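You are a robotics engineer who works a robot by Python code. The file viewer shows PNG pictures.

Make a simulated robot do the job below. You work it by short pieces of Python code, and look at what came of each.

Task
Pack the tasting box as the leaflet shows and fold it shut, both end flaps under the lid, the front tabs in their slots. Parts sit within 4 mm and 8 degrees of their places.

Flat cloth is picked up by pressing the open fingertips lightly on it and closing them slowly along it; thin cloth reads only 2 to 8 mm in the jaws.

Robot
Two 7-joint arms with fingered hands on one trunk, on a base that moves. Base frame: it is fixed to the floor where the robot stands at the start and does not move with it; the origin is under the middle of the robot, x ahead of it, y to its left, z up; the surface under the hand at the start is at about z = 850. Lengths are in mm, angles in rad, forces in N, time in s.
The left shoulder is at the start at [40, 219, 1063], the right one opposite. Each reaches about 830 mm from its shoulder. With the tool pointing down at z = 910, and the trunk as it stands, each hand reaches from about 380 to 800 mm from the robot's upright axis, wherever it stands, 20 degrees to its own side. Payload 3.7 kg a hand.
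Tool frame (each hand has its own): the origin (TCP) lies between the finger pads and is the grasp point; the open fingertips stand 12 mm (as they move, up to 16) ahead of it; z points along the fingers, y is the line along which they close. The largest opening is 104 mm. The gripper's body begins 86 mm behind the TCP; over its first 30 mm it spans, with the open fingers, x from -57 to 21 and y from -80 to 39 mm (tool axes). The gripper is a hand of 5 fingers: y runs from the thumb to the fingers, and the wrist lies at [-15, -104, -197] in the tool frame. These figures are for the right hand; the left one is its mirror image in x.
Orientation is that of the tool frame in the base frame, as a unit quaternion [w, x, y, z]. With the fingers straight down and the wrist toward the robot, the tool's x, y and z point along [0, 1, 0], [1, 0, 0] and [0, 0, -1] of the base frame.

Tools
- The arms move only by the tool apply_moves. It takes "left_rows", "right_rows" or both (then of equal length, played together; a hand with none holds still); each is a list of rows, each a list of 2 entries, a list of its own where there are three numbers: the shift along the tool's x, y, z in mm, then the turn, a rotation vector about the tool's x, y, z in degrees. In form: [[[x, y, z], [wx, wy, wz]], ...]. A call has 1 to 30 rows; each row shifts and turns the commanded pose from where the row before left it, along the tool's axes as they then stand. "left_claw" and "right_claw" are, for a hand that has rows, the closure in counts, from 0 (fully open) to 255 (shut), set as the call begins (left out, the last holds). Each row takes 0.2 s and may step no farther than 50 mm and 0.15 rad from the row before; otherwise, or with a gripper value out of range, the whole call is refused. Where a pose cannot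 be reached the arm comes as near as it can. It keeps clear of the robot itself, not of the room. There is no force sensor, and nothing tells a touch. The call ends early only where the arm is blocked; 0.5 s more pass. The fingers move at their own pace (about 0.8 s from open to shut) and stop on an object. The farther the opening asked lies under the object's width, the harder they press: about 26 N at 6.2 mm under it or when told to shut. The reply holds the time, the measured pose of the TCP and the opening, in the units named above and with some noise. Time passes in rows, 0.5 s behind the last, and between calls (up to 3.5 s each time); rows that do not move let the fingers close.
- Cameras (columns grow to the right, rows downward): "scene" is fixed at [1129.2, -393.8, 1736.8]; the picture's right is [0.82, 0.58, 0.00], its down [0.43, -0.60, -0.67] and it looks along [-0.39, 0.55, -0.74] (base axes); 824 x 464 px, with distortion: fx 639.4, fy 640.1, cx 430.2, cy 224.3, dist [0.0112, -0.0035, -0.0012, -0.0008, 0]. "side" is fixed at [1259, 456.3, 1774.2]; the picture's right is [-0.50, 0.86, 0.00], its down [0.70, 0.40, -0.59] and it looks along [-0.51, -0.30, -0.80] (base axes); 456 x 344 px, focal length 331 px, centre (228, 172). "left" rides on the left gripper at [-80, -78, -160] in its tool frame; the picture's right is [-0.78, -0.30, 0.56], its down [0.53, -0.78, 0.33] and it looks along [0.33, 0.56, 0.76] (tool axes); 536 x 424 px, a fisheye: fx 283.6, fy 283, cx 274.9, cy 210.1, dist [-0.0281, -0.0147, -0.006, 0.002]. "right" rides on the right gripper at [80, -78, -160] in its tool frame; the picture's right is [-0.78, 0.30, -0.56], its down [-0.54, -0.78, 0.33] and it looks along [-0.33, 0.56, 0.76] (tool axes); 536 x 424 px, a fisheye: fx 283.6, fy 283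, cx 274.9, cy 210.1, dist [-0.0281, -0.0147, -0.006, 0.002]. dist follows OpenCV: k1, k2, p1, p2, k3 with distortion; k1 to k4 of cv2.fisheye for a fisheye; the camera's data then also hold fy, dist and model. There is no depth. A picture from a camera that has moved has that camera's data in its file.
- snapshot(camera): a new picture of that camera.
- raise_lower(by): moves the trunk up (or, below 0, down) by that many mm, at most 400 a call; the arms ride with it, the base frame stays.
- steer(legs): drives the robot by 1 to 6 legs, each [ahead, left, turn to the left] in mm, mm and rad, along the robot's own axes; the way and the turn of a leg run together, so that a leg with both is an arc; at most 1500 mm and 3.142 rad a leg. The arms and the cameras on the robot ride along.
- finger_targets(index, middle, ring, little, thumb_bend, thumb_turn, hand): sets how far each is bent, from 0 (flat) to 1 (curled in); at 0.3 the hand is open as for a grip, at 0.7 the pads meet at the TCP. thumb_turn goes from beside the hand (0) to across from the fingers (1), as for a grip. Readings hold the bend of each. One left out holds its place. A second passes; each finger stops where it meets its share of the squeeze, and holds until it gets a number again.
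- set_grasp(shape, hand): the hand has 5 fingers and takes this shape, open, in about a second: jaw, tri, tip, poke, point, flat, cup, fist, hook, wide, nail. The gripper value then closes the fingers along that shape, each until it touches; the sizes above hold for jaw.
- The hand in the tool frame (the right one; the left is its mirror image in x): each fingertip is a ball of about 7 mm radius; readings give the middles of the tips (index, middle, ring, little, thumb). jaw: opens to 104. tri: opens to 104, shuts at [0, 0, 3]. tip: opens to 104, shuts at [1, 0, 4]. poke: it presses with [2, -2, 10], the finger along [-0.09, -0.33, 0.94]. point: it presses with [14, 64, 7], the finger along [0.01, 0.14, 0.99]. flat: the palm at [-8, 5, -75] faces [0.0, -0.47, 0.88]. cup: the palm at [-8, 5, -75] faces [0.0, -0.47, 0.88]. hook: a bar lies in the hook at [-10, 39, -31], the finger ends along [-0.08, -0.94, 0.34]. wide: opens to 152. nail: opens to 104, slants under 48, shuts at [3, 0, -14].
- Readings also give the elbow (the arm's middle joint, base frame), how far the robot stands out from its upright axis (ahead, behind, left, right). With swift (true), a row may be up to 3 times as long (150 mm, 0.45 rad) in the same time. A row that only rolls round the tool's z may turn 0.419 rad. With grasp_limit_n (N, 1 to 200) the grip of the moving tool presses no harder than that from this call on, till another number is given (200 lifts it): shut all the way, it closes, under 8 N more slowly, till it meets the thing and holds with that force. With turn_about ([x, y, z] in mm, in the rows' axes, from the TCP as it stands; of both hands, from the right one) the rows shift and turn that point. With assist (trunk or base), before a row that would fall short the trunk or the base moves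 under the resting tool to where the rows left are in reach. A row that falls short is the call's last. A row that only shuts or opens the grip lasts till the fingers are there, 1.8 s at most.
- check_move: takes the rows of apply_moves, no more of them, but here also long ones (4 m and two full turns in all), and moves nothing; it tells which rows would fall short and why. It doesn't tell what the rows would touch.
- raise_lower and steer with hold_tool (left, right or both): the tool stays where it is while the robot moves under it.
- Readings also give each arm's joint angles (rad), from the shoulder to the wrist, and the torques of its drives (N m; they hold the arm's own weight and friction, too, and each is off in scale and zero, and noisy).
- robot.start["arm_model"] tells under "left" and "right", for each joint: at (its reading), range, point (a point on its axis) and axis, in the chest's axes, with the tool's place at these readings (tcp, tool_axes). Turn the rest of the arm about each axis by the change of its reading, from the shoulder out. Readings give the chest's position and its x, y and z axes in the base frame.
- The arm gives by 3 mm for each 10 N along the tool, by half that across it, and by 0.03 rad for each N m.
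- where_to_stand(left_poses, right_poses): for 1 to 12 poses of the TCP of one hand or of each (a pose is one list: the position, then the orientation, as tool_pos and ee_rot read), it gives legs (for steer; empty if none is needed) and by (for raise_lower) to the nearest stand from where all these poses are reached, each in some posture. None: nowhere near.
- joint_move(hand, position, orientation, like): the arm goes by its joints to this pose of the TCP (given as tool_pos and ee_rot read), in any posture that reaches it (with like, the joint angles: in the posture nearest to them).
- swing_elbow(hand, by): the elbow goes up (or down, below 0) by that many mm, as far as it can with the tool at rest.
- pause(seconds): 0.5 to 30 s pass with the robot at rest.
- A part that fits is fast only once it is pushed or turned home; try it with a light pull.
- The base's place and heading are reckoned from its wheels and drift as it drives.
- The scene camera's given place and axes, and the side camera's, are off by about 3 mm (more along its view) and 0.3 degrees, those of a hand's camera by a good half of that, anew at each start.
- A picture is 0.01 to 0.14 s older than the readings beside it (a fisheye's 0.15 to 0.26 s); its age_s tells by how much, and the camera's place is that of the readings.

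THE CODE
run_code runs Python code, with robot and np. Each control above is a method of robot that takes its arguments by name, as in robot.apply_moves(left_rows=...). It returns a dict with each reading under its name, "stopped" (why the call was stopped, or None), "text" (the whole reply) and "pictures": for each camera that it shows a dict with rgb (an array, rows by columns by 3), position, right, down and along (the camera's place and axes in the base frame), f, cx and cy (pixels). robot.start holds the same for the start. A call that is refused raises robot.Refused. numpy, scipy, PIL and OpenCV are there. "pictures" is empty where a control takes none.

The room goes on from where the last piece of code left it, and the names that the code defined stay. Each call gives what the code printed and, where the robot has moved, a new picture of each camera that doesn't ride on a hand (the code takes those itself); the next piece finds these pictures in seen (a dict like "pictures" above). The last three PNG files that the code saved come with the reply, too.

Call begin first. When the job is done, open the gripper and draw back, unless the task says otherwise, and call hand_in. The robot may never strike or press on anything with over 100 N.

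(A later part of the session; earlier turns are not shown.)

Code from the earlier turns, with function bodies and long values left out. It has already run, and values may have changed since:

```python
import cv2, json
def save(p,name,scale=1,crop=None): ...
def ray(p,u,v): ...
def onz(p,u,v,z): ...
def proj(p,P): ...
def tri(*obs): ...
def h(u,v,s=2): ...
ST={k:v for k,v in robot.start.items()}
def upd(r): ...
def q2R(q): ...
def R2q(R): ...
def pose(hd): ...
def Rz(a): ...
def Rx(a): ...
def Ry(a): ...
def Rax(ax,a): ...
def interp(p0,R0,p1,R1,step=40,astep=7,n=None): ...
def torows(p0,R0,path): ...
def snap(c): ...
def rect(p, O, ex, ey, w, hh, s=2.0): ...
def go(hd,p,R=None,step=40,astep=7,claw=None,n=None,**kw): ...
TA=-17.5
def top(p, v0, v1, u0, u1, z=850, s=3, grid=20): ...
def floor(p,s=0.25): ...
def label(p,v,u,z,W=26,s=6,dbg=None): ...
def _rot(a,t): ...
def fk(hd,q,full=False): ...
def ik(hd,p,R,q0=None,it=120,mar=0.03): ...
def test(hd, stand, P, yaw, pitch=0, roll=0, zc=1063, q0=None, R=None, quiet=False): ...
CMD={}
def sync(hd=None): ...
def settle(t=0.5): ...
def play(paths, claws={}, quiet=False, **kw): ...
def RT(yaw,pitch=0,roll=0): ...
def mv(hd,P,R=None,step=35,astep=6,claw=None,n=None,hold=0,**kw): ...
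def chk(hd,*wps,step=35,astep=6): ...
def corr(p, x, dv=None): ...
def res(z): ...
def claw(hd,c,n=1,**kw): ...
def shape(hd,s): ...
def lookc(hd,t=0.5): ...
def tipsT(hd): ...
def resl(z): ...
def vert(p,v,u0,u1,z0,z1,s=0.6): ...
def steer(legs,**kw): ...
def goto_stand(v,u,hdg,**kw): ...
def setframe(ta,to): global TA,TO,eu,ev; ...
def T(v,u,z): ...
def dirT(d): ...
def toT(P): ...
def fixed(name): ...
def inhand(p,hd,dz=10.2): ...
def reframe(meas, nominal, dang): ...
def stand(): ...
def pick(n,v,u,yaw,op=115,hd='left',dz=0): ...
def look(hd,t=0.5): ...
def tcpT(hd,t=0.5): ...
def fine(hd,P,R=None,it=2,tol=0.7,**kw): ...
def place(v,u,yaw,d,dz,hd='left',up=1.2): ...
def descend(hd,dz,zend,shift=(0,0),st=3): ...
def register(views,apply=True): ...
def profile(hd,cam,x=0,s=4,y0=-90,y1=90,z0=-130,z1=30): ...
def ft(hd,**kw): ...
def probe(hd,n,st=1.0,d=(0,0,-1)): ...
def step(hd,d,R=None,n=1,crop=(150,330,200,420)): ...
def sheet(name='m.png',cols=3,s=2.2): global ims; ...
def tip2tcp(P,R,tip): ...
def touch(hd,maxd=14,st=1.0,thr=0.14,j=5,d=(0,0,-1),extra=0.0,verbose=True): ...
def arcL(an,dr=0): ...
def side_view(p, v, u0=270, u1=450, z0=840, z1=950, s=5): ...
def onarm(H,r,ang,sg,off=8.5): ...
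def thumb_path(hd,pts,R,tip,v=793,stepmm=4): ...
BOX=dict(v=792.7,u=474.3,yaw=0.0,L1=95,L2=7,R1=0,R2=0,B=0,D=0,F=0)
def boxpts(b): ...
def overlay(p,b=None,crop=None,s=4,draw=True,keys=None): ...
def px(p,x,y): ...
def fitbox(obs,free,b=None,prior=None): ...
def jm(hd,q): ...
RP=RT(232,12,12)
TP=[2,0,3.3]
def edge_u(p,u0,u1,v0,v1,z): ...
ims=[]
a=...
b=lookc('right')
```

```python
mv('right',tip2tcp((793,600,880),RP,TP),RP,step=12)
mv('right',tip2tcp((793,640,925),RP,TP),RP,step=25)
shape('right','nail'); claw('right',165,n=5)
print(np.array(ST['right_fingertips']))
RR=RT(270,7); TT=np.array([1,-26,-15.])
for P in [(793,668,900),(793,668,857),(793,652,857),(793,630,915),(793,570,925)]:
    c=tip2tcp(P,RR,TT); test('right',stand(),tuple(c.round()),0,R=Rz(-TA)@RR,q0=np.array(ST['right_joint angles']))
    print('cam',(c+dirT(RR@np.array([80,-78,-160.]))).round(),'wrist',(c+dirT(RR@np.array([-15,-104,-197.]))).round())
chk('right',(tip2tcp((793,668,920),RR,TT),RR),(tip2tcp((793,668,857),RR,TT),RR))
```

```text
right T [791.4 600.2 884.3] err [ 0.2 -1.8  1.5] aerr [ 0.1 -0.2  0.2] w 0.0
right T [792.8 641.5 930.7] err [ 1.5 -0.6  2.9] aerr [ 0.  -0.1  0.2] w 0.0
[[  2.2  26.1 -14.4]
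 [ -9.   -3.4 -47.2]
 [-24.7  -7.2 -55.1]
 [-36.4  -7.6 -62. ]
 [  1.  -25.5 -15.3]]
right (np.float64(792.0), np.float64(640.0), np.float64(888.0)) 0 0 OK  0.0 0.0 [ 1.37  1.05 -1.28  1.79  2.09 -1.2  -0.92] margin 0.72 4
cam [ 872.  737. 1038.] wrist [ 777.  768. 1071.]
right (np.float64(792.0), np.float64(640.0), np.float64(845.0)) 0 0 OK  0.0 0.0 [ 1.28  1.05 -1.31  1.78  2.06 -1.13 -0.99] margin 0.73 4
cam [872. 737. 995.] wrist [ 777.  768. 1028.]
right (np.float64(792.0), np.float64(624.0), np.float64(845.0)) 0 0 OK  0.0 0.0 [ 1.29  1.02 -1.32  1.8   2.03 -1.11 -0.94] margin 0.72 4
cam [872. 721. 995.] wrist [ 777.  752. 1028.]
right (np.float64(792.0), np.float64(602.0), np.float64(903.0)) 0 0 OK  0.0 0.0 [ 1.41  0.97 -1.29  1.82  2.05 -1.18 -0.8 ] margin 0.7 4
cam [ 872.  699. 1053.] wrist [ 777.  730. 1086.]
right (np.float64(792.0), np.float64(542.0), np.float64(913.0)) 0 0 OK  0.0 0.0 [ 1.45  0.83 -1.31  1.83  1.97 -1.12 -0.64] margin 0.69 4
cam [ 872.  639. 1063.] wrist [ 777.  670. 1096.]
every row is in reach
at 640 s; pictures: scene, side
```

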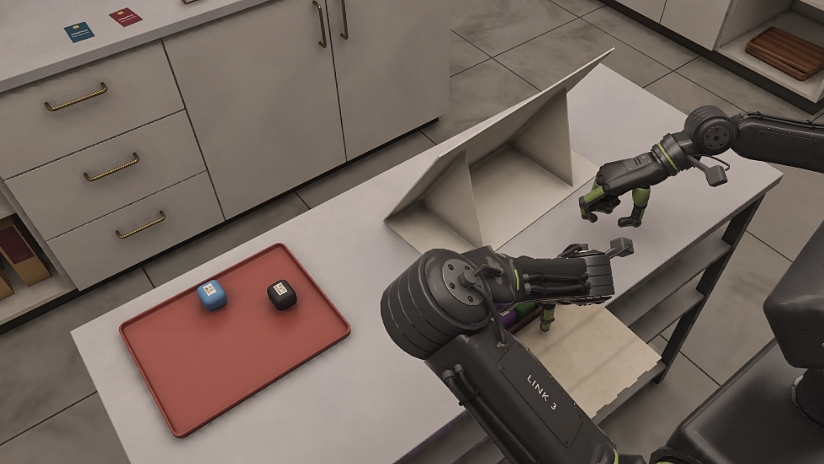

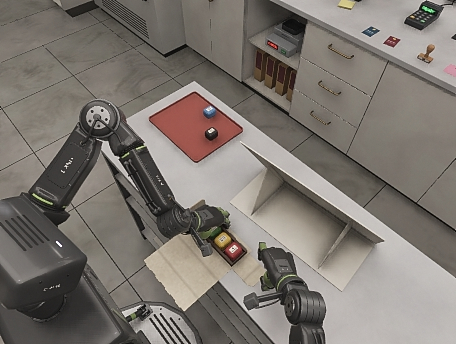

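```python
mv('right',tip2tcp((793,668,920),RR,TT),RR)
mv('right',tip2tcp((793,668,875),RR,TT),RR,step=15)
mv('right',tip2tcp((793,668,862),RR,TT),RR,step=5)
ims=[]
for i in range(6):
    a=step('right',(0,0,-1.2),crop=(170,350,200,420)); print('   thumb',tipsT('right')[4].round(1))
sheet()
a=lookc('left'); save(a,'a.png',3,crop=(380,40,536,220))
```

```text
right T [792.5 638.7 908.5] err [ 0.5 -1.7  0.2] aerr [-0.2  0.   0. ] w 37.7
right T [792.  638.2 864.1] err [-0.  -2.2  0.8] aerr [-0.1  0.   0. ] w 37.7
right T [793.1 637.8 851.6] err [ 1.1 -2.5  1.3] aerr [-0.1  0.   0. ] w 37.7
right cmd [792.  640.4 849.1] cam-cmd [ 1.  -1.8  0.9] tip [2.2, 26.1, -14.4] tq [10.61 -1.64  3.25  0.82  0.56  0.31]
   thumb [793.6 665.5 862.1]
right cmd [792.  640.4 847.9] cam-cmd [ 0.1 -2.   0.1] tip [2.2, 26.1, -14.4] tq [10.57 -1.22  3.03  0.78  0.56  0.28]
   thumb [793.9 665.2 859.5]
right cmd [792.  640.4 846.7] cam-cmd [ 0.8 -1.5  0.4] tip [2.2, 26.1, -14.4] tq [10.71 -0.88  3.19  0.86  0.58  0.3 ]
   thumb [794.1 665.7 859.1]
right cmd [792.  640.4 845.5] cam-cmd [ 0.6 -1.5  1.1] tip [2.2, 26.1, -14.4] tq [10.54 -0.63  3.02  0.79  0.58  0.3 ]
   thumb [794.3 667.8 857.3]
right cmd [792.  640.4 844.3] cam-cmd [-0.7 -0.2  2.3] tip [2.2, 26.1, -14.4] tq [ 9.59 -1.05  2.74  0.58  0.44  0.3 ]
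   thumb [793.7 666.5 857.4]
right cmd [792.  640.4 843.1] cam-cmd [-0.9  0.3  3.7] tip [2.2, 26.1, -14.4] tq [ 9.27 -1.05  3.2   0.44  0.34  0.3 ]
   thumb [794.  667.2 858.7]
at 650 s; pictures: scene, side, m.png, a.png
```

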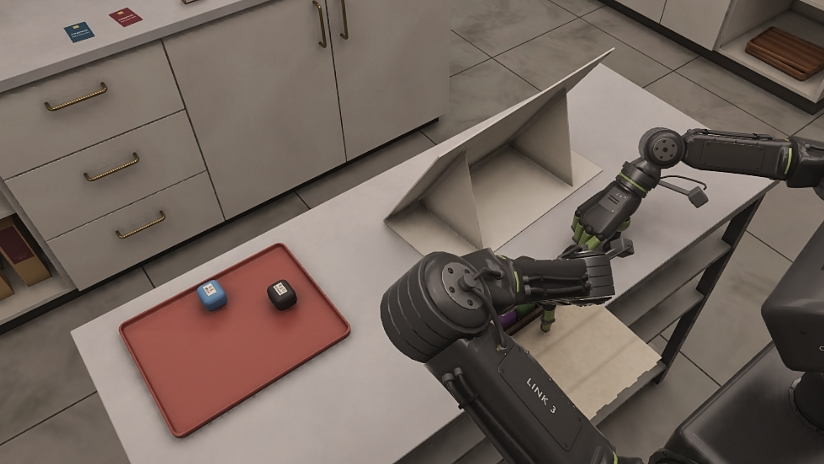

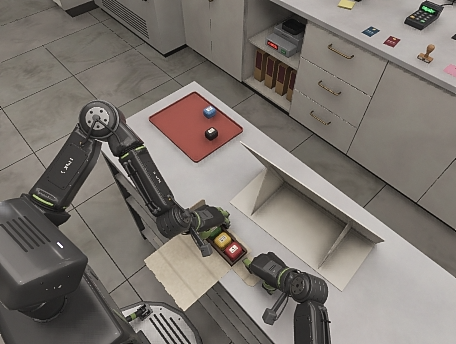

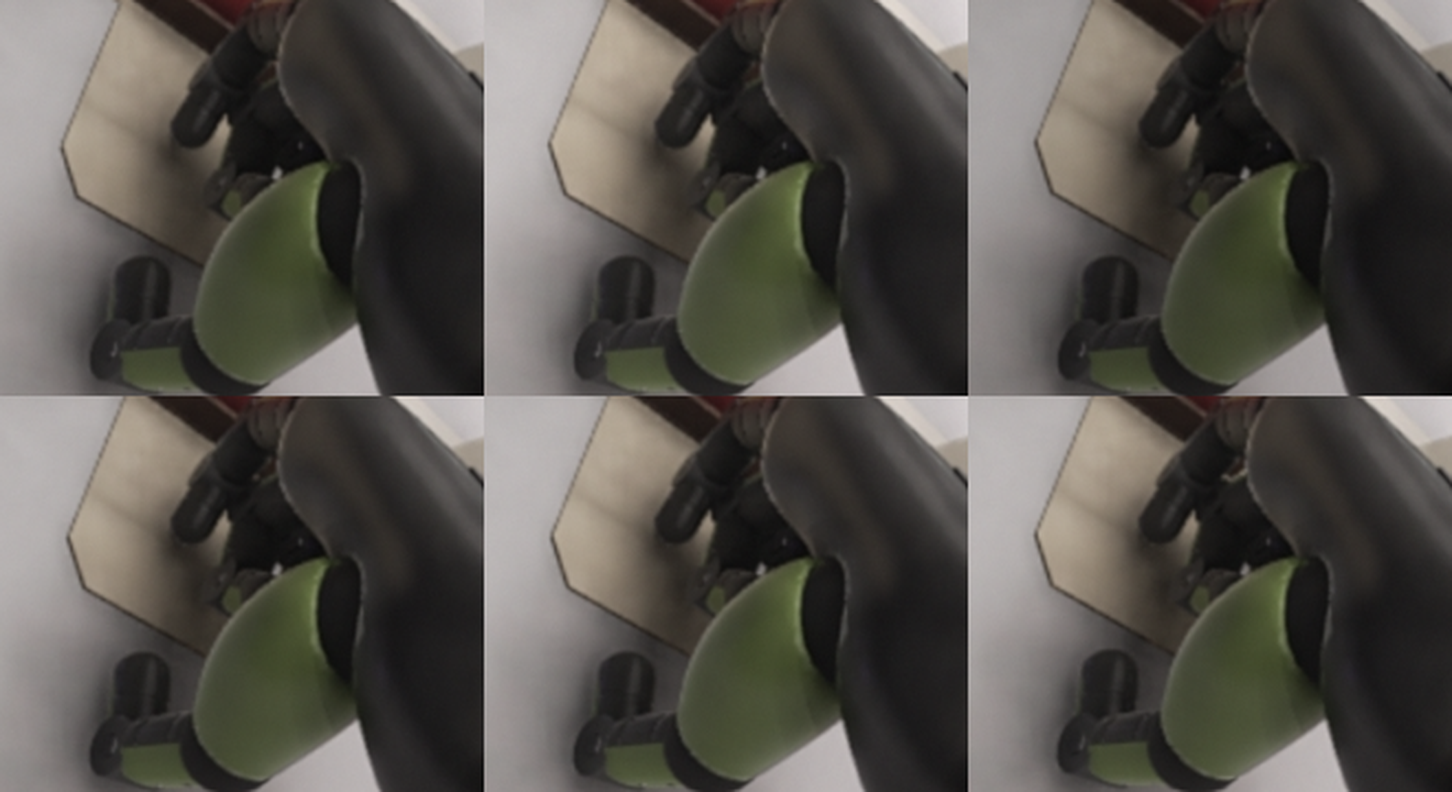

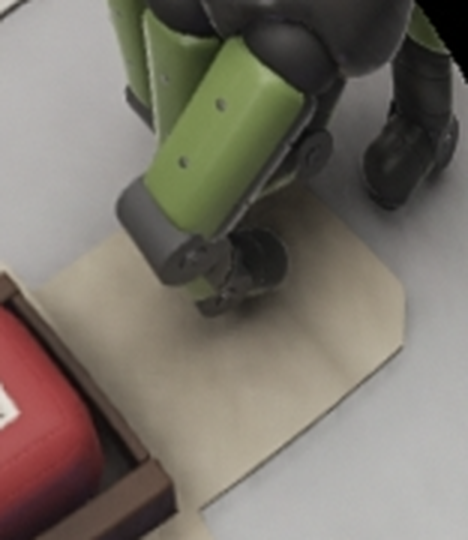

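```python
ims=[]
for d in [(0,-4,1.2),(0,-4,0),(0,-2,0),(0,-2,0),(0,-1.5,0),(0,-1.5,0)]:
    a=step('right',d,crop=(170,350,200,420)); l=lookc('left',0); print('   thumb',tipsT('right')[4].round(1),edge_u(l,562,580,835,850,851.5))
sheet()
save(l,'a.png',3,crop=(380,40,536,220))
```

```text
right cmd [792.  636.4 844.3] cam-cmd [-0.5 -2.8  4. ] tip [2.2, 26.1, -14.4] tq [ 9.42 -2.57  3.61  0.51  0.55  0.3 ]
   thumb [794.2 662.5 855.8] 568.7
right cmd [792.  632.4 844.3] cam-cmd [ 0.4 -2.2  2. ] tip [2.2, 26.1, -14.4] tq [ 9.64 -1.02  3.21  0.8   0.68  0.21]
   thumb [795.3 657.  859.3] 568.7
right cmd [792.  630.4 844.3] cam-cmd [ 1.3 -1.5  2.3] tip [2.2, 26.1, -14.4] tq [10.97 -0.42  3.56  0.63  0.48  0.3 ]
   thumb [792.3 655.1 858.2] 568.7
right cmd [792.  628.4 844.3] cam-cmd [-1.4 -0.2  2.7] tip [2.2, 26.1, -14.4] tq [ 9.69 -1.3   2.65  0.61  0.68  0.16]
   thumb [793.9 655.4 857.4] 568.6
right cmd [792.  626.9 844.3] cam-cmd [-0.4 -0.5  3. ] tip [2.2, 26.1, -14.4] tq [ 9.59 -1.93  3.36  0.78  0.53  0.25]
   thumb [792.6 654.8 857.2] 568.7
right cmd [792.  625.4 844.3] cam-cmd [-0.7 -0.7  2.2] tip [2.2, 26.1, -14.4] tq [ 9.57 -2.67  4.29  1.08  0.39  0.39]
   thumb [794.1 653.8 857.9] 568.7
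at 656 s; pictures: scene, side, m.png, a.png
```

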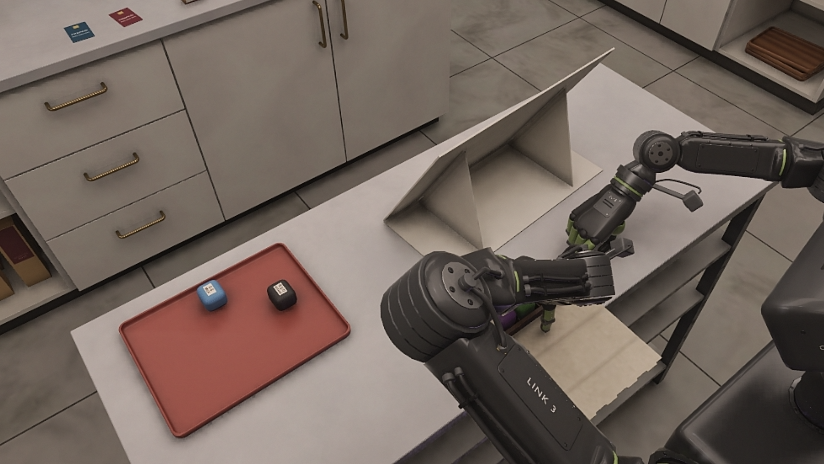

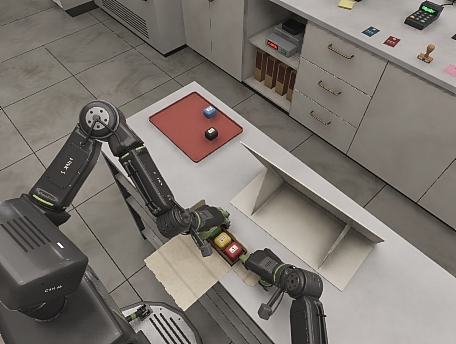

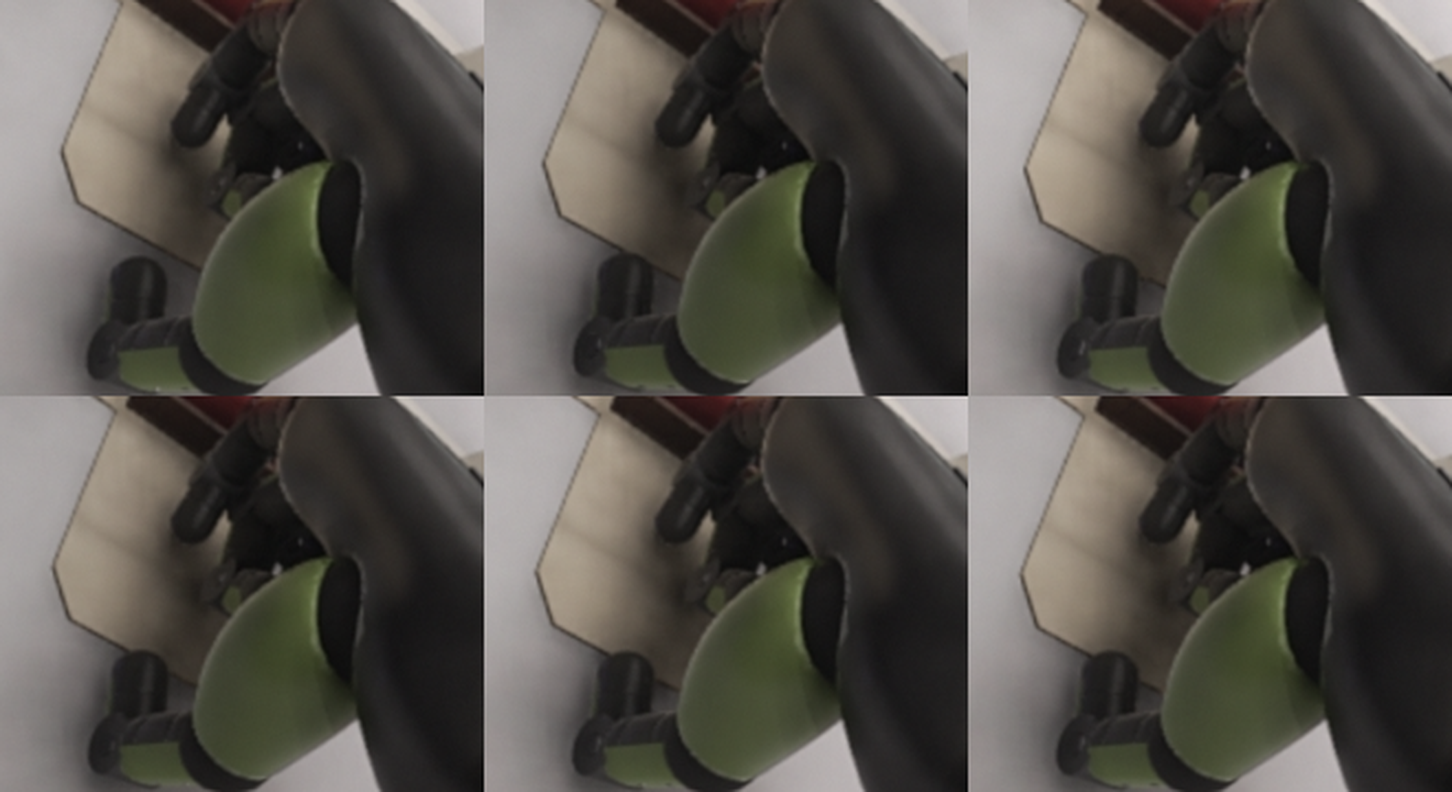

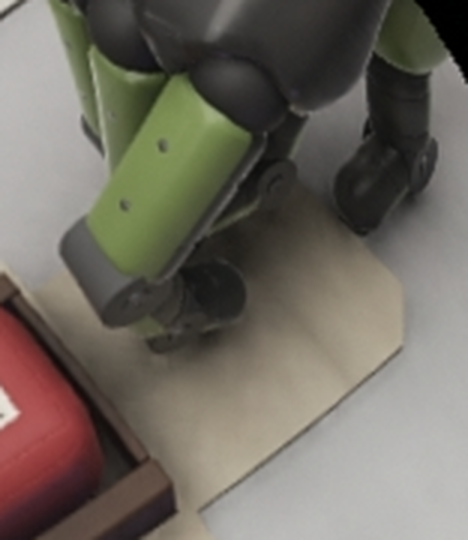

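```python
ims=[]; L_=[]
for d in [(0,-1.5,0),(0,-1.5,0),(0,-0.5,1.5),(0,-0.3,1.5),(0,0,1.5),(0,0,2)]:
    a=step('right',d,crop=(170,350,200,420)); l=lookc('left',0); print('   thumb',tipsT('right')[4].round(1),edge_u(l,562,580,835,850,851.5)); L_.append(l['rgb'][70:200,420:536])
sheet()
ims=L_; sheet('a.png',s=4)
```

```text
right cmd [792.  623.9 844.3] cam-cmd [-0.3 -0.1  2.6] tip [2.2, 26.1, -14.4] tq [ 9.34 -3.33  4.91  1.47  0.65  0.32]
   thumb [794.2 651.8 857.1] 568.6
right cmd [792.  622.4 844.3] cam-cmd [-0.8  1.   3.6] tip [2.2, 26.1, -14.4] tq [ 9.35 -3.81  5.46  1.9   0.76  0.37]
   thumb [793.  651.8 858.8] 567.8
right cmd [792.  621.9 845.8] cam-cmd [1.2 1.3 2.3] tip [2.2, 26.1, -14.4] tq [10.48 -2.39  4.29  1.29  0.97  0.35]
   thumb [796.6 650.4 857.7] 565.3
right cmd [792.  621.6 847.3] cam-cmd [1.1 1.5 1.2] tip [2.2, 26.1, -14.4] tq [10.37 -2.76  3.99  1.48  1.07  0.3 ]
   thumb [796.5 649.9 856.6] 565.4
right cmd [792.  621.6 848.8] cam-cmd [ 1.9  0.2 -0.8] tip [2.2, 26.1, -14.4] tq [11.06 -3.4   4.49  1.56  1.24  0.31]
   thumb [794.9 650.6 859.9] 565.3
right cmd [792.  621.6 850.8] cam-cmd [ 0.8 -0.1 -0.5] tip [2.2, 26.1, -14.4] tq [10.95 -3.4   4.2   1.5   1.17  0.32]
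   thumb [795.7 649.1 860.5] 565.1
at 663 s; pictures: scene, side, m.png, a.png
```

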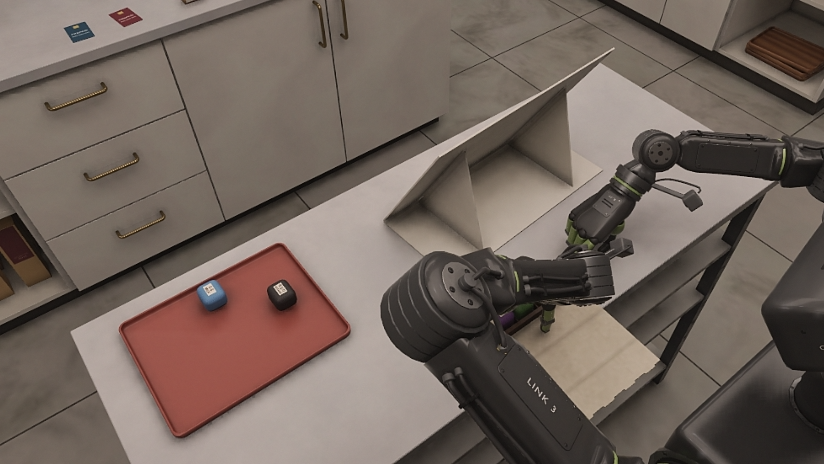

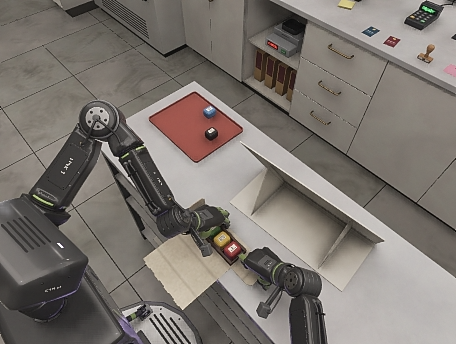

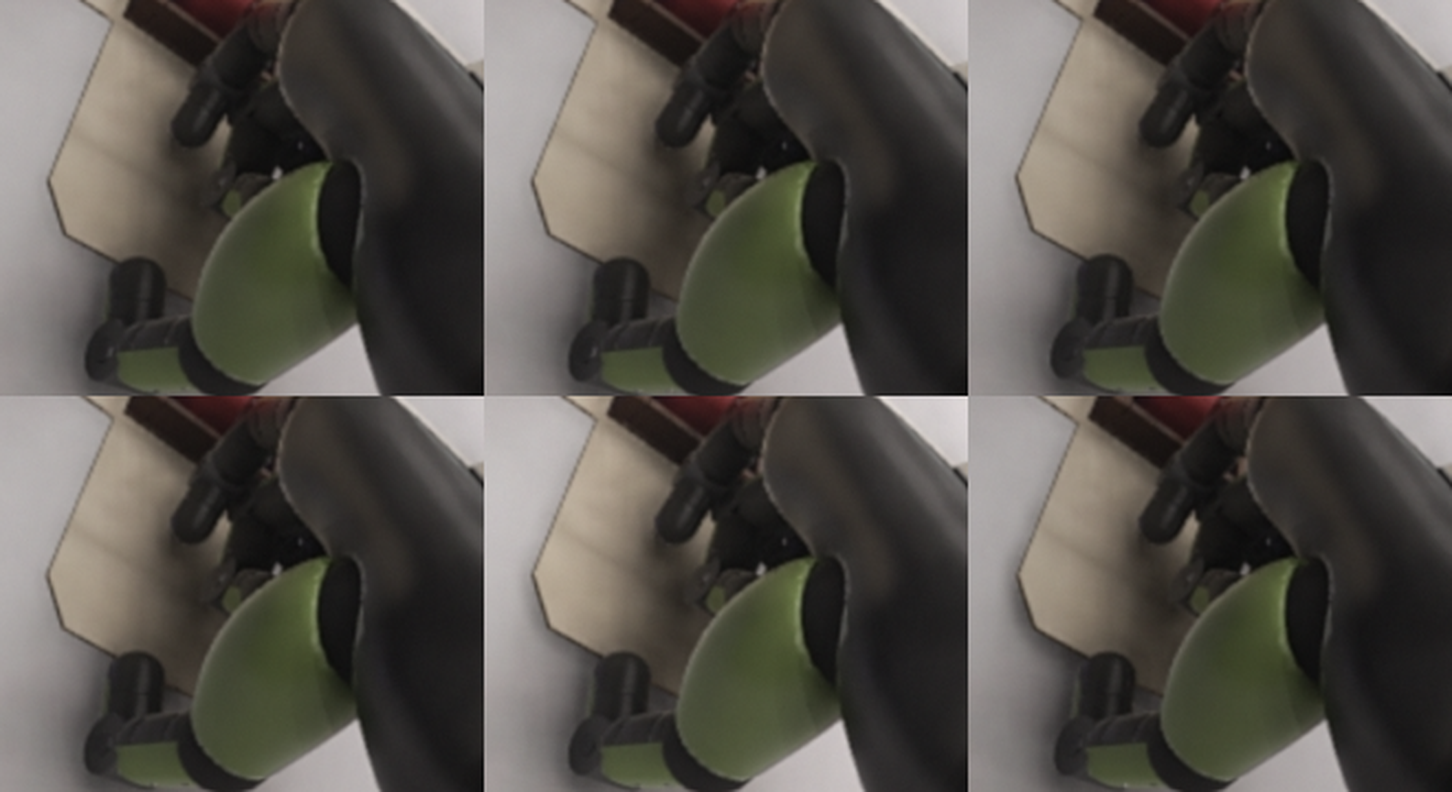

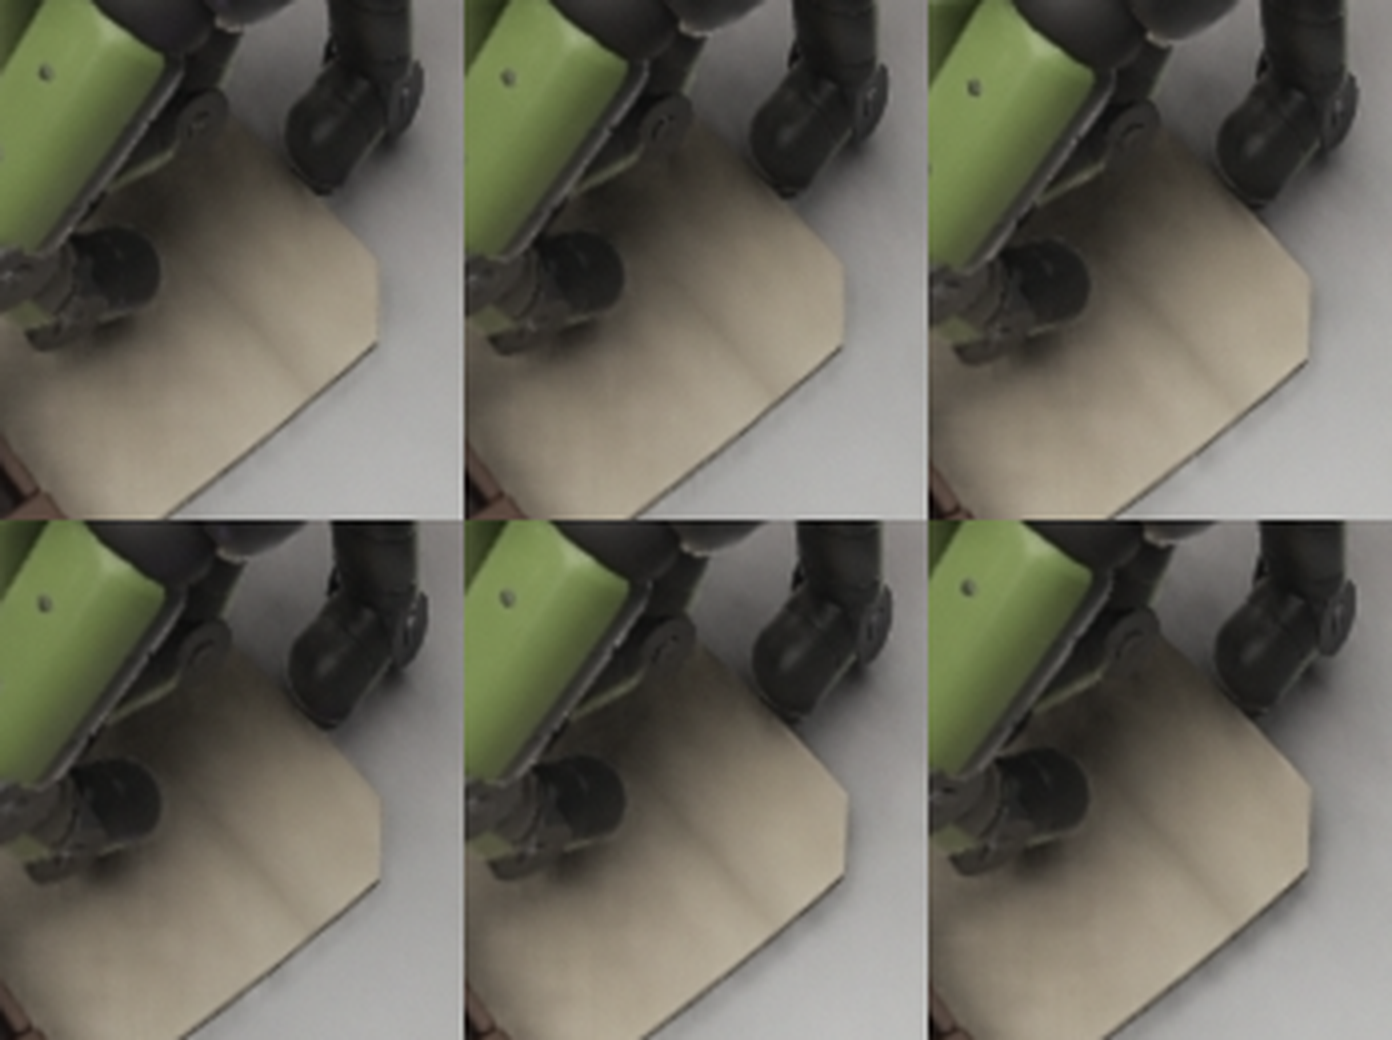

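```python
HR=np.array([566.2,851.])
def arcR(th,r=78,intf=2.5):
    c,s_=np.cos(np.radians(th)),np.sin(np.radians(th))
    return np.array([792,HR[0]+(r-intf)*c-22.5+2.5,HR[1]+(r-intf)*s_-4.7])
ims=[]; L_=[]
for ths in [(5.5,8),(10.5,13,16),(19,22,25,28),(31,34,37,40)]:
    play({'right':[(T(*arcR(t)),RR) for t in ths for _ in range(1)]},quiet=True)
    a=lookc('right'); l=lookc('left',0); print(ths[-1],toT(CMD['right'][0]).round(1),(toT(a['tcp'])-toT(CMD['right'][0])).round(1),tipsT('right')[[0,4]].round(1).tolist(),edge_u(l,558,580,835,850,851.5),np.array(ST['right_joint torques'])[[1,3,4,5]])
    ims.append(a['rgb'][150:350,180:420]); L_.append(l['rgb'][30:220,380:536])
sheet(cols=4,s=1.7)
ims=L_; sheet('a.png',cols=4,s=2.5)
```

```text
8 [792.  621.  856.8] [ 0.3 -0.1  1. ] [[795.4, 595.9, 874.1], [797.1, 648.3, 867.3]] 565.1 [-3.17  3.16  1.34  1.03]
16 [792.  618.8 867.1] [ 1.4 -0.7  0.9] [[795.4, 593.7, 883.7], [795.6, 645.8, 878.0]] 564.9 [-2.93  3.95  1.29  1.01]
28 [792.  612.9 881.7] [-0.6 -1.9  1.1] [[793.5, 587.2, 900.5], [793.5, 639.3, 894.8]] 565.1 [-2.23  3.17  0.98  0.91]
40 [792.  604.  894.8] [-1.4 -1.5  1. ] [[793.1, 578.6, 912.5], [791.7, 630.9, 907.0]] 565.1 [-1.64  2.28  0.73  0.66]
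at 669 s; pictures: scene, side, m.png, a.png
```

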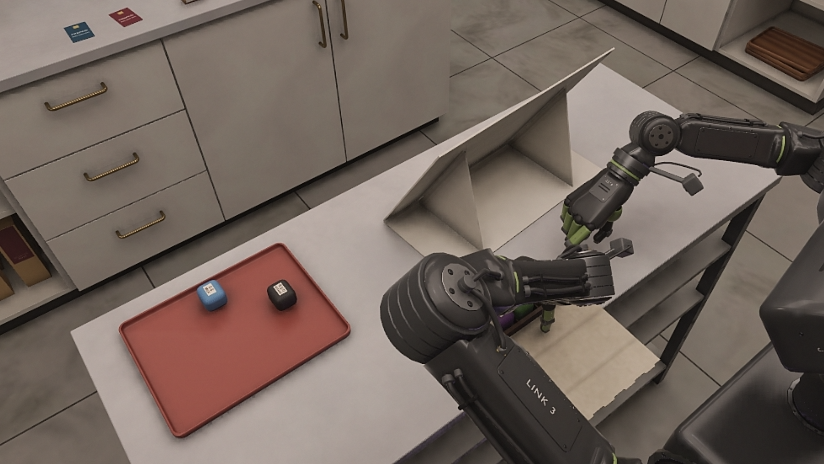

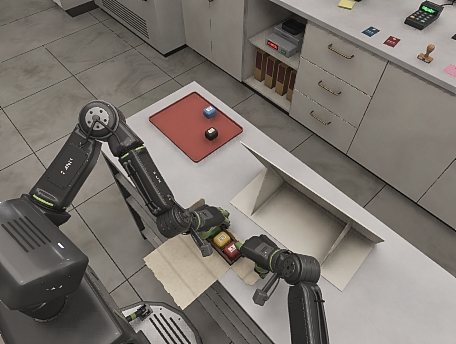

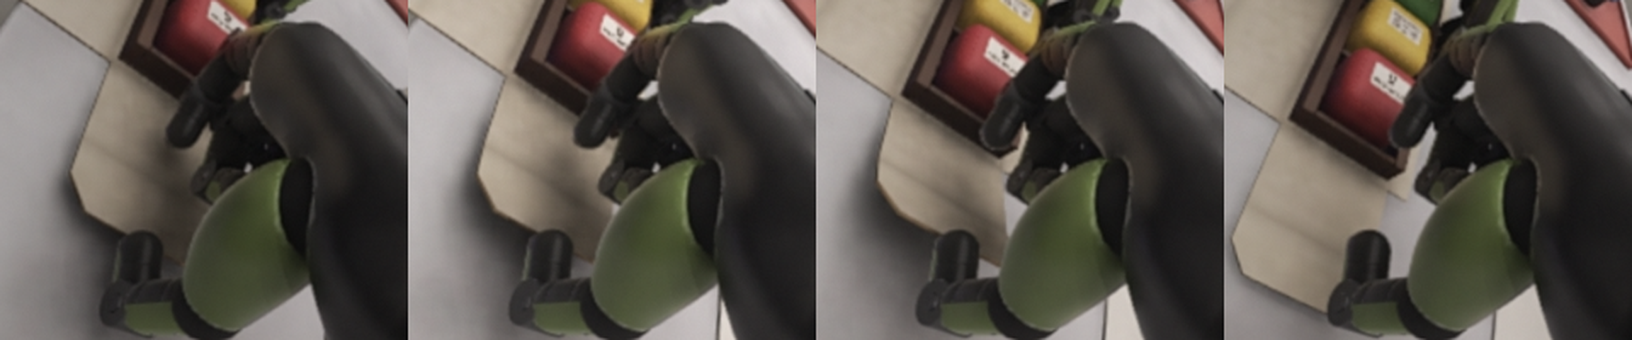

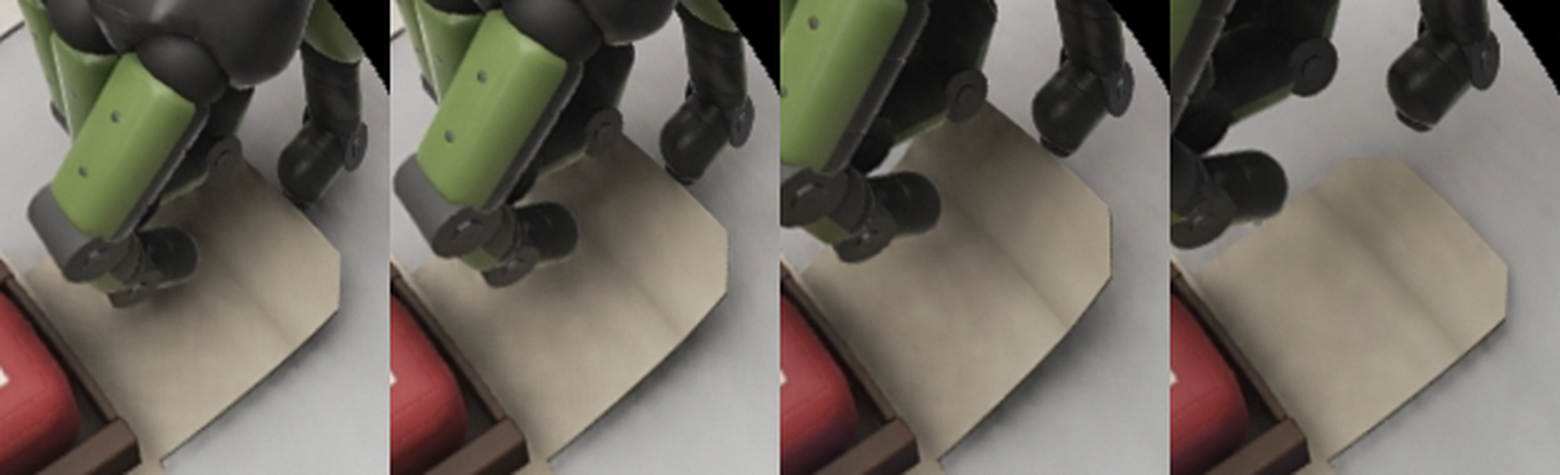

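```python
BOX['u']=470.8
mv('right',(800,640,900),RR)
a=lookc('right'); l=lookc('left',0)
B2=dict(BOX,R1=8)
K=['R0f','R0b','R1f','R1b','R2f','R2b','R3f','R3b']
i1=overlay(a,B2,s=5,keys=K); i2=overlay(l,B2,s=5,keys=K)
save(i1,'a.png'); save(i2,'b.png')
```

```text
right T [801.  638.  901.5] err [ 1.  -2.   1.5] aerr [-0.2 -0.1  0. ] w 37.8
crop (196, 185, 302, 313) 5
crop (373, 70, 531, 228) 5
at 670 s; pictures: scene, side, a.png, b.png
```

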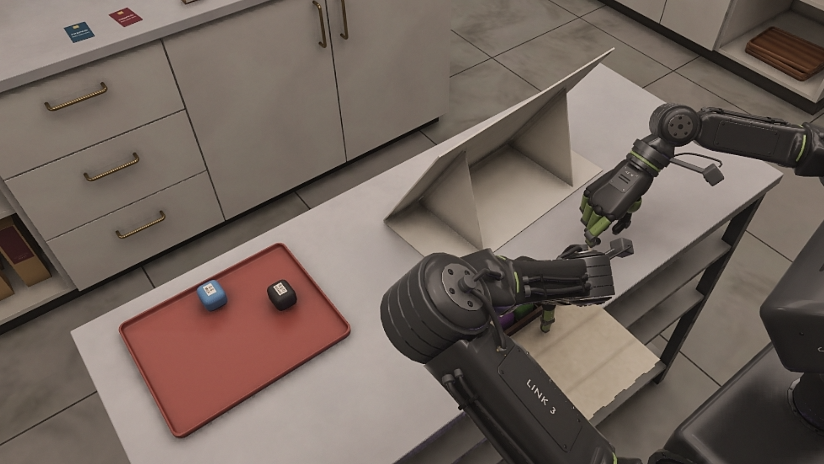

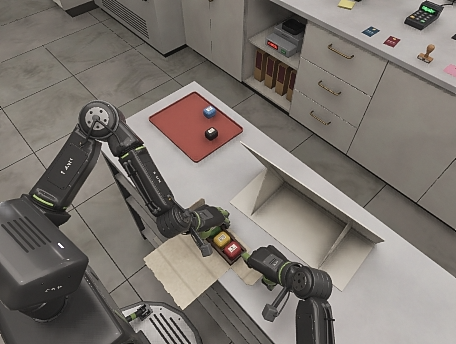

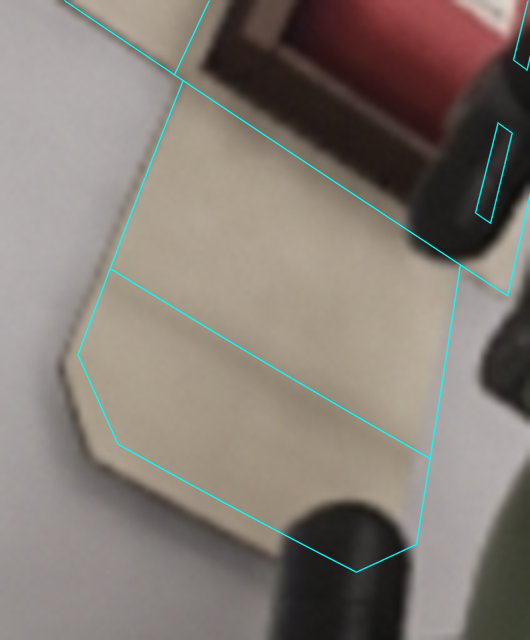

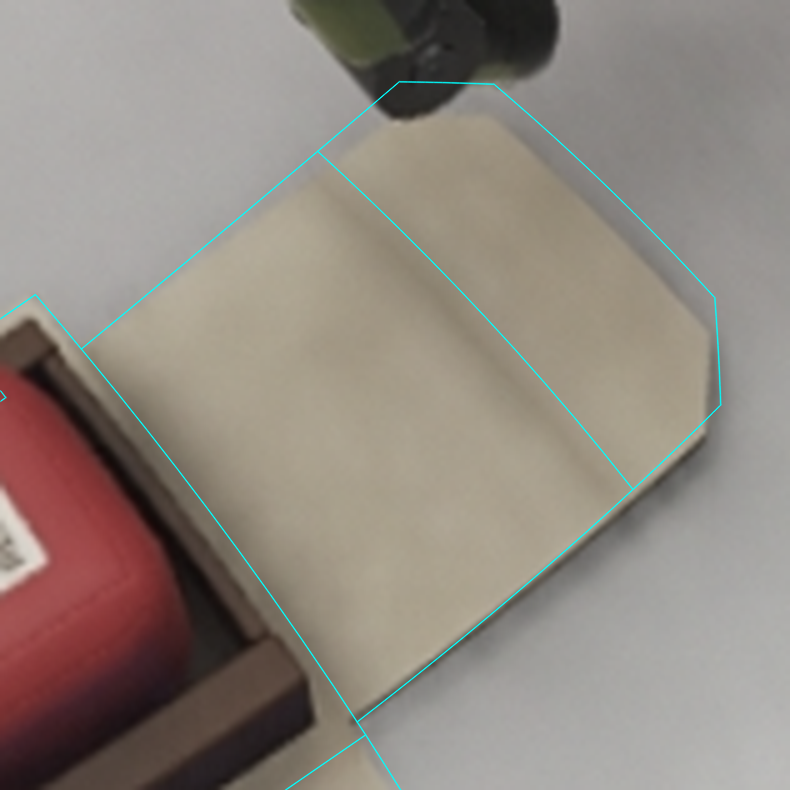

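```python
obs=[(a,'R2b',62,366),(a,'R3b',92,458),(a,'R0b',176,82),(l,'R2b',704,436),(l,'R3b',709,335),(l,'R3f',490,118),(l,'R0b',355,719),(l,'R0f',85,347)]
B2=fitbox(obs,['v','u','yaw','R1','R2'],B2)
print(boxpts(B2)['R3b'],boxpts(B2)['R3f'])
```

```text
{'v': 793.6, 'u': 470.8, 'yaw': 0.0, 'L1': 85.5, 'L2': 2, 'R1': -4.5, 'R2': 17.5, 'B': 0, 'D': 0, 'F': 0} res [-1.2  1.1  1.1 -0.5  1.5 -0.3  1.2  0.5 -0.5 -0.9  0.9  0.3  0.2  0.3 -1.   0.2]
[816.9  643.59 853.85] [770.3  643.59 853.85]
at 670 s; pictures: none, as the robot has not moved
```

```python
mv('right',(792,634,855),RR,step=20); mv('right',(792,632,845.3),RR,step=5)
ims=[]; L_=[]
for d in [(0,-5,0),(0,-2,0),(0,-2,0),(0,-1.5,0),(0,-1.5,0)]:
    a=step('right',d,crop=(170,350,200,420)); l=lookc('left',0); print('   thumb',tipsT('right')[4].round(1),edge_u(l,558,580,835,850,851.5)); L_.append(l['rgb'][70:200,420:536])
sheet()
ims=L_; sheet('a.png',s=4)
```

```text
right T [792.2 633.2 855.9] err [ 0.2 -0.8  0.9] aerr [-0.2 -0.1  0. ] w 37.8
right T [791.3 630.8 845.4] err [-0.7 -1.2  0.1] aerr [-0.2 -0.2 -0.1] w 37.9
right cmd [792.  627.  845.3] cam-cmd [ 0.2 -2.   1.3] tip [2.2, 26.1, -14.4] tq [10.55 -1.8   2.76  0.79  0.56  0.24]
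   thumb [794.4 652.6 857.4] 565.1
right cmd [792.  625.  845.3] cam-cmd [ 0.3 -2.   2.5] tip [2.2, 26.1, -14.4] tq [10.52 -1.12  2.91  0.81  0.62  0.29]
   thumb [793.1 651.3 858.4] 565.1
right cmd [792.  623.  845.3] cam-cmd [-0.7 -1.6  2.4] tip [2.2, 26.1, -14.4] tq [11.29 -1.7   3.    0.86  0.67  0.26]
   thumb [793.7 648.8 857. ] 565.2
right cmd [792.  621.5 845.3] cam-cmd [ 0.1 -0.5  3.8] tip [2.2, 26.1, -14.4] tq [10.09 -2.29  4.01  1.36  0.84  0.28]
   thumb [793.8 649.8 858.2] 565.1
right cmd [792.  620.  845.3] cam-cmd [-0.  -0.5  2.3] tip [2.2, 26.1, -14.4] tq [10.83 -3.46  4.83  1.73  1.1   0.33]
   thumb [794.5 648.2 857.7] 564.3
at 677 s; pictures: scene, side, m.png, a.png
```

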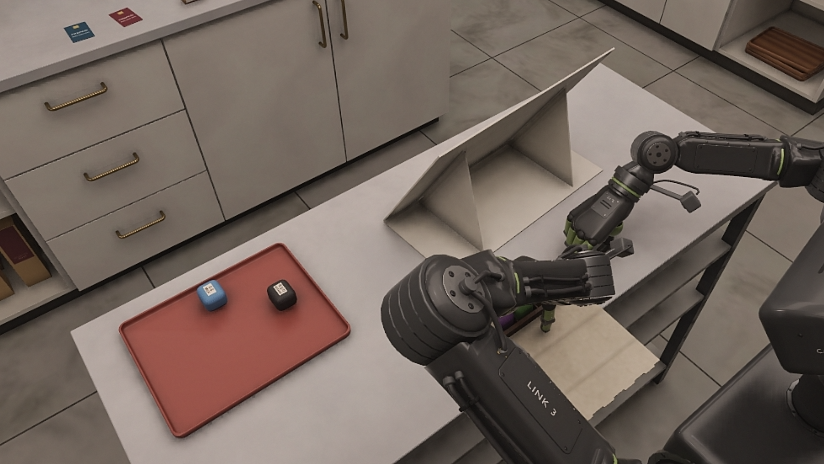

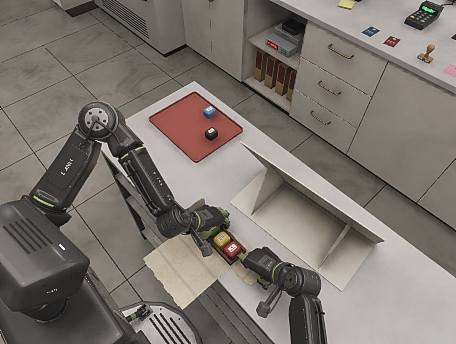

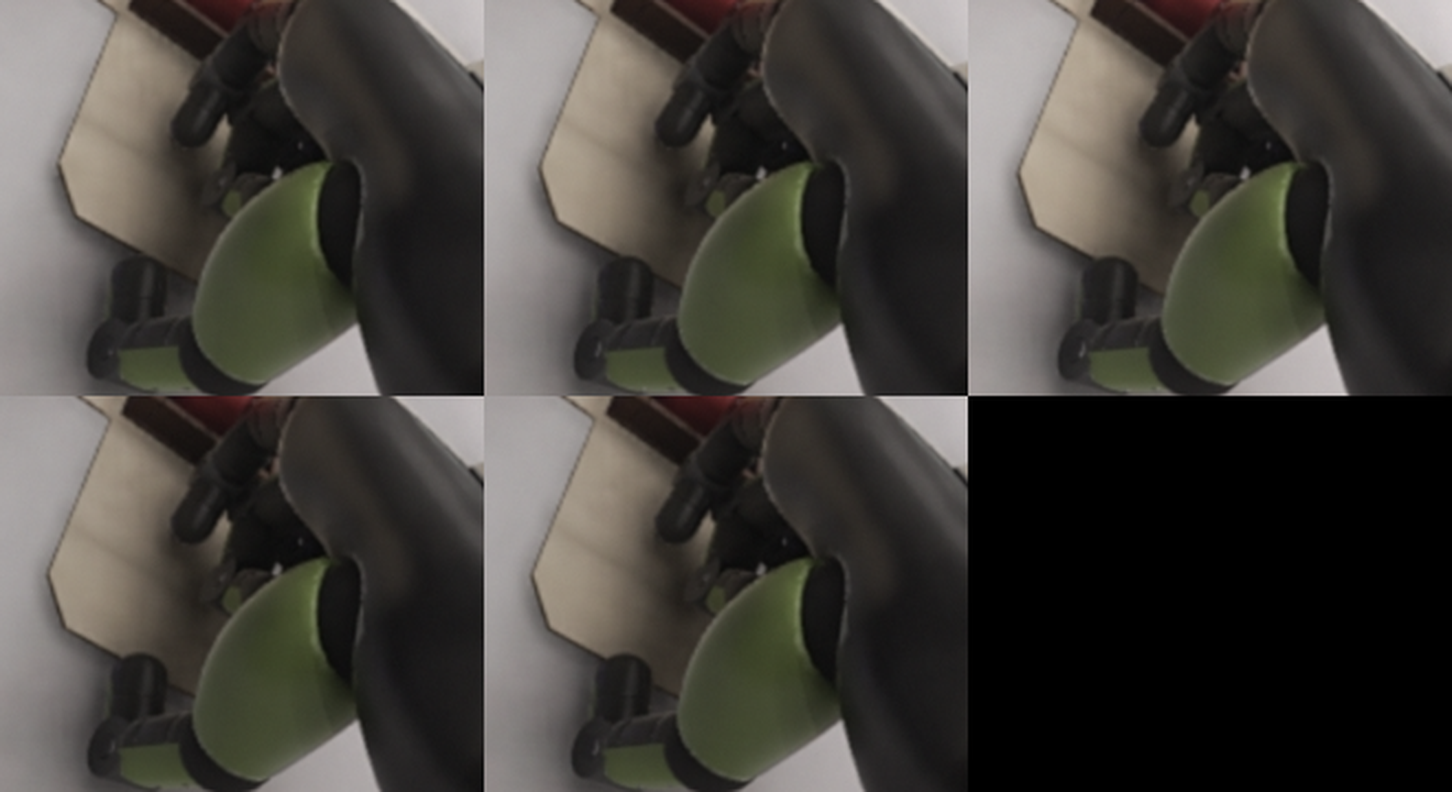

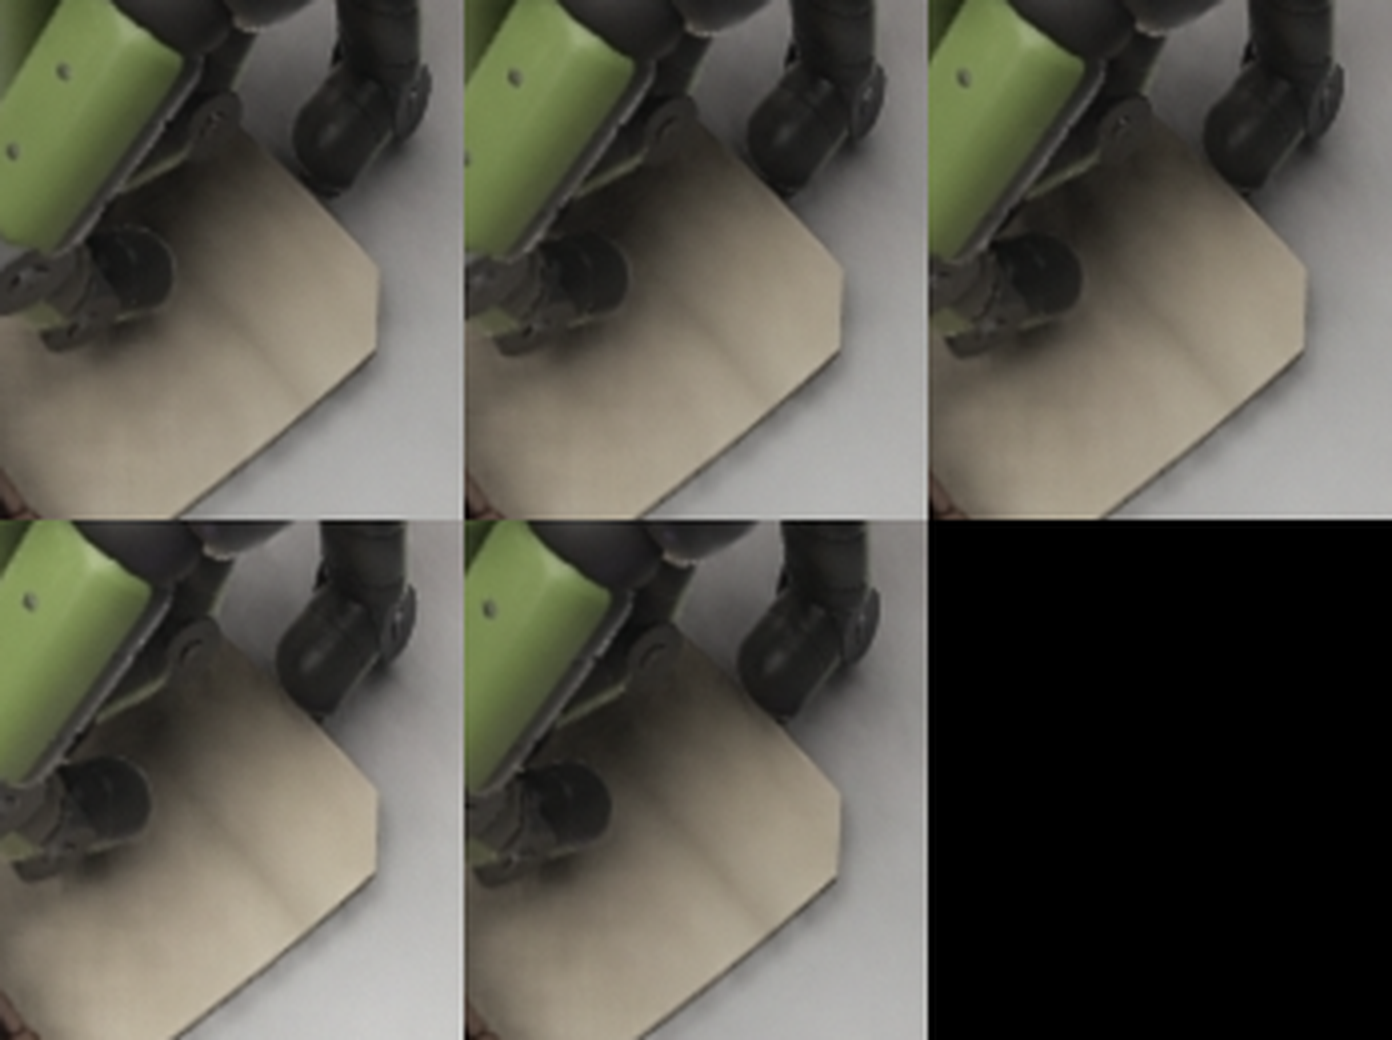

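```python
HR=np.array([565.6,851.])
def arcR(th,ex):
    c,s_=np.cos(np.radians(th)),np.sin(np.radians(th)); r=77-ex
    return np.array([792,HR[0]+r*c-22.5,HR[1]+r*s_-8.2])
print(arcR(2,0))
ims=[]; L_=[]
for ths in [(3.5,5,7,9),(12,15,18,21),(24,27,30,33),(36,39,42,45)]:
    play({'right':[(T(*arcR(t,np.interp(t,[0,6,20,33,45],[-.3,-.3,1.5,3.5,5.5]))),RR) for t in ths]},quiet=True)
    a=lookc('right'); l=lookc('left',0); print(ths[-1],toT(CMD['right'][0]).round(1),(toT(a['tcp'])-toT(CMD['right'][0])).round(1),tipsT('right')[[0,4]].round(1).tolist(),edge_u(l,558,580,835,850,851.5),np.array(ST['right_joint torques'])[[1,3,4,5]])
    ims.append(a['rgb'][150:350,180:420]); L_.append(l['rgb'][30:220,380:536])
sheet(cols=4,s=1.7)
ims=L_; sheet('a.png',cols=4,s=2.5)
```

```text
[792.   620.05 845.49]
9 [792.  619.1 854.8] [ 0.2 -1.   3.5] [[794.1, 594.1, 875.0], [792.6, 645.5, 869.7]] 563.1 [-3.4   4.12  1.67  1.01]
21 [792.  613.4 869.8] [1.3 0.2 3. ] [[794.6, 589.0, 889.2], [794.6, 639.5, 883.3]] 563.1 [-4.16  4.08  1.76  0.9 ]
33 [792.  604.7 882.8] [ 0.1 -2.   2.3] [[794.4, 578.5, 901.4], [795.6, 628.2, 895.1]] 563.1 [-2.27  3.46  1.11  0.66]
45 [792.  593.7 893.4] [-0.4  0.1  2.8] [[794.3, 569.0, 911.7], [794.0, 622.4, 905.9]] 563.2 [-2.6   2.89  0.95  0.72]
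at 685 s; pictures: scene, side, m.png, a.png
```

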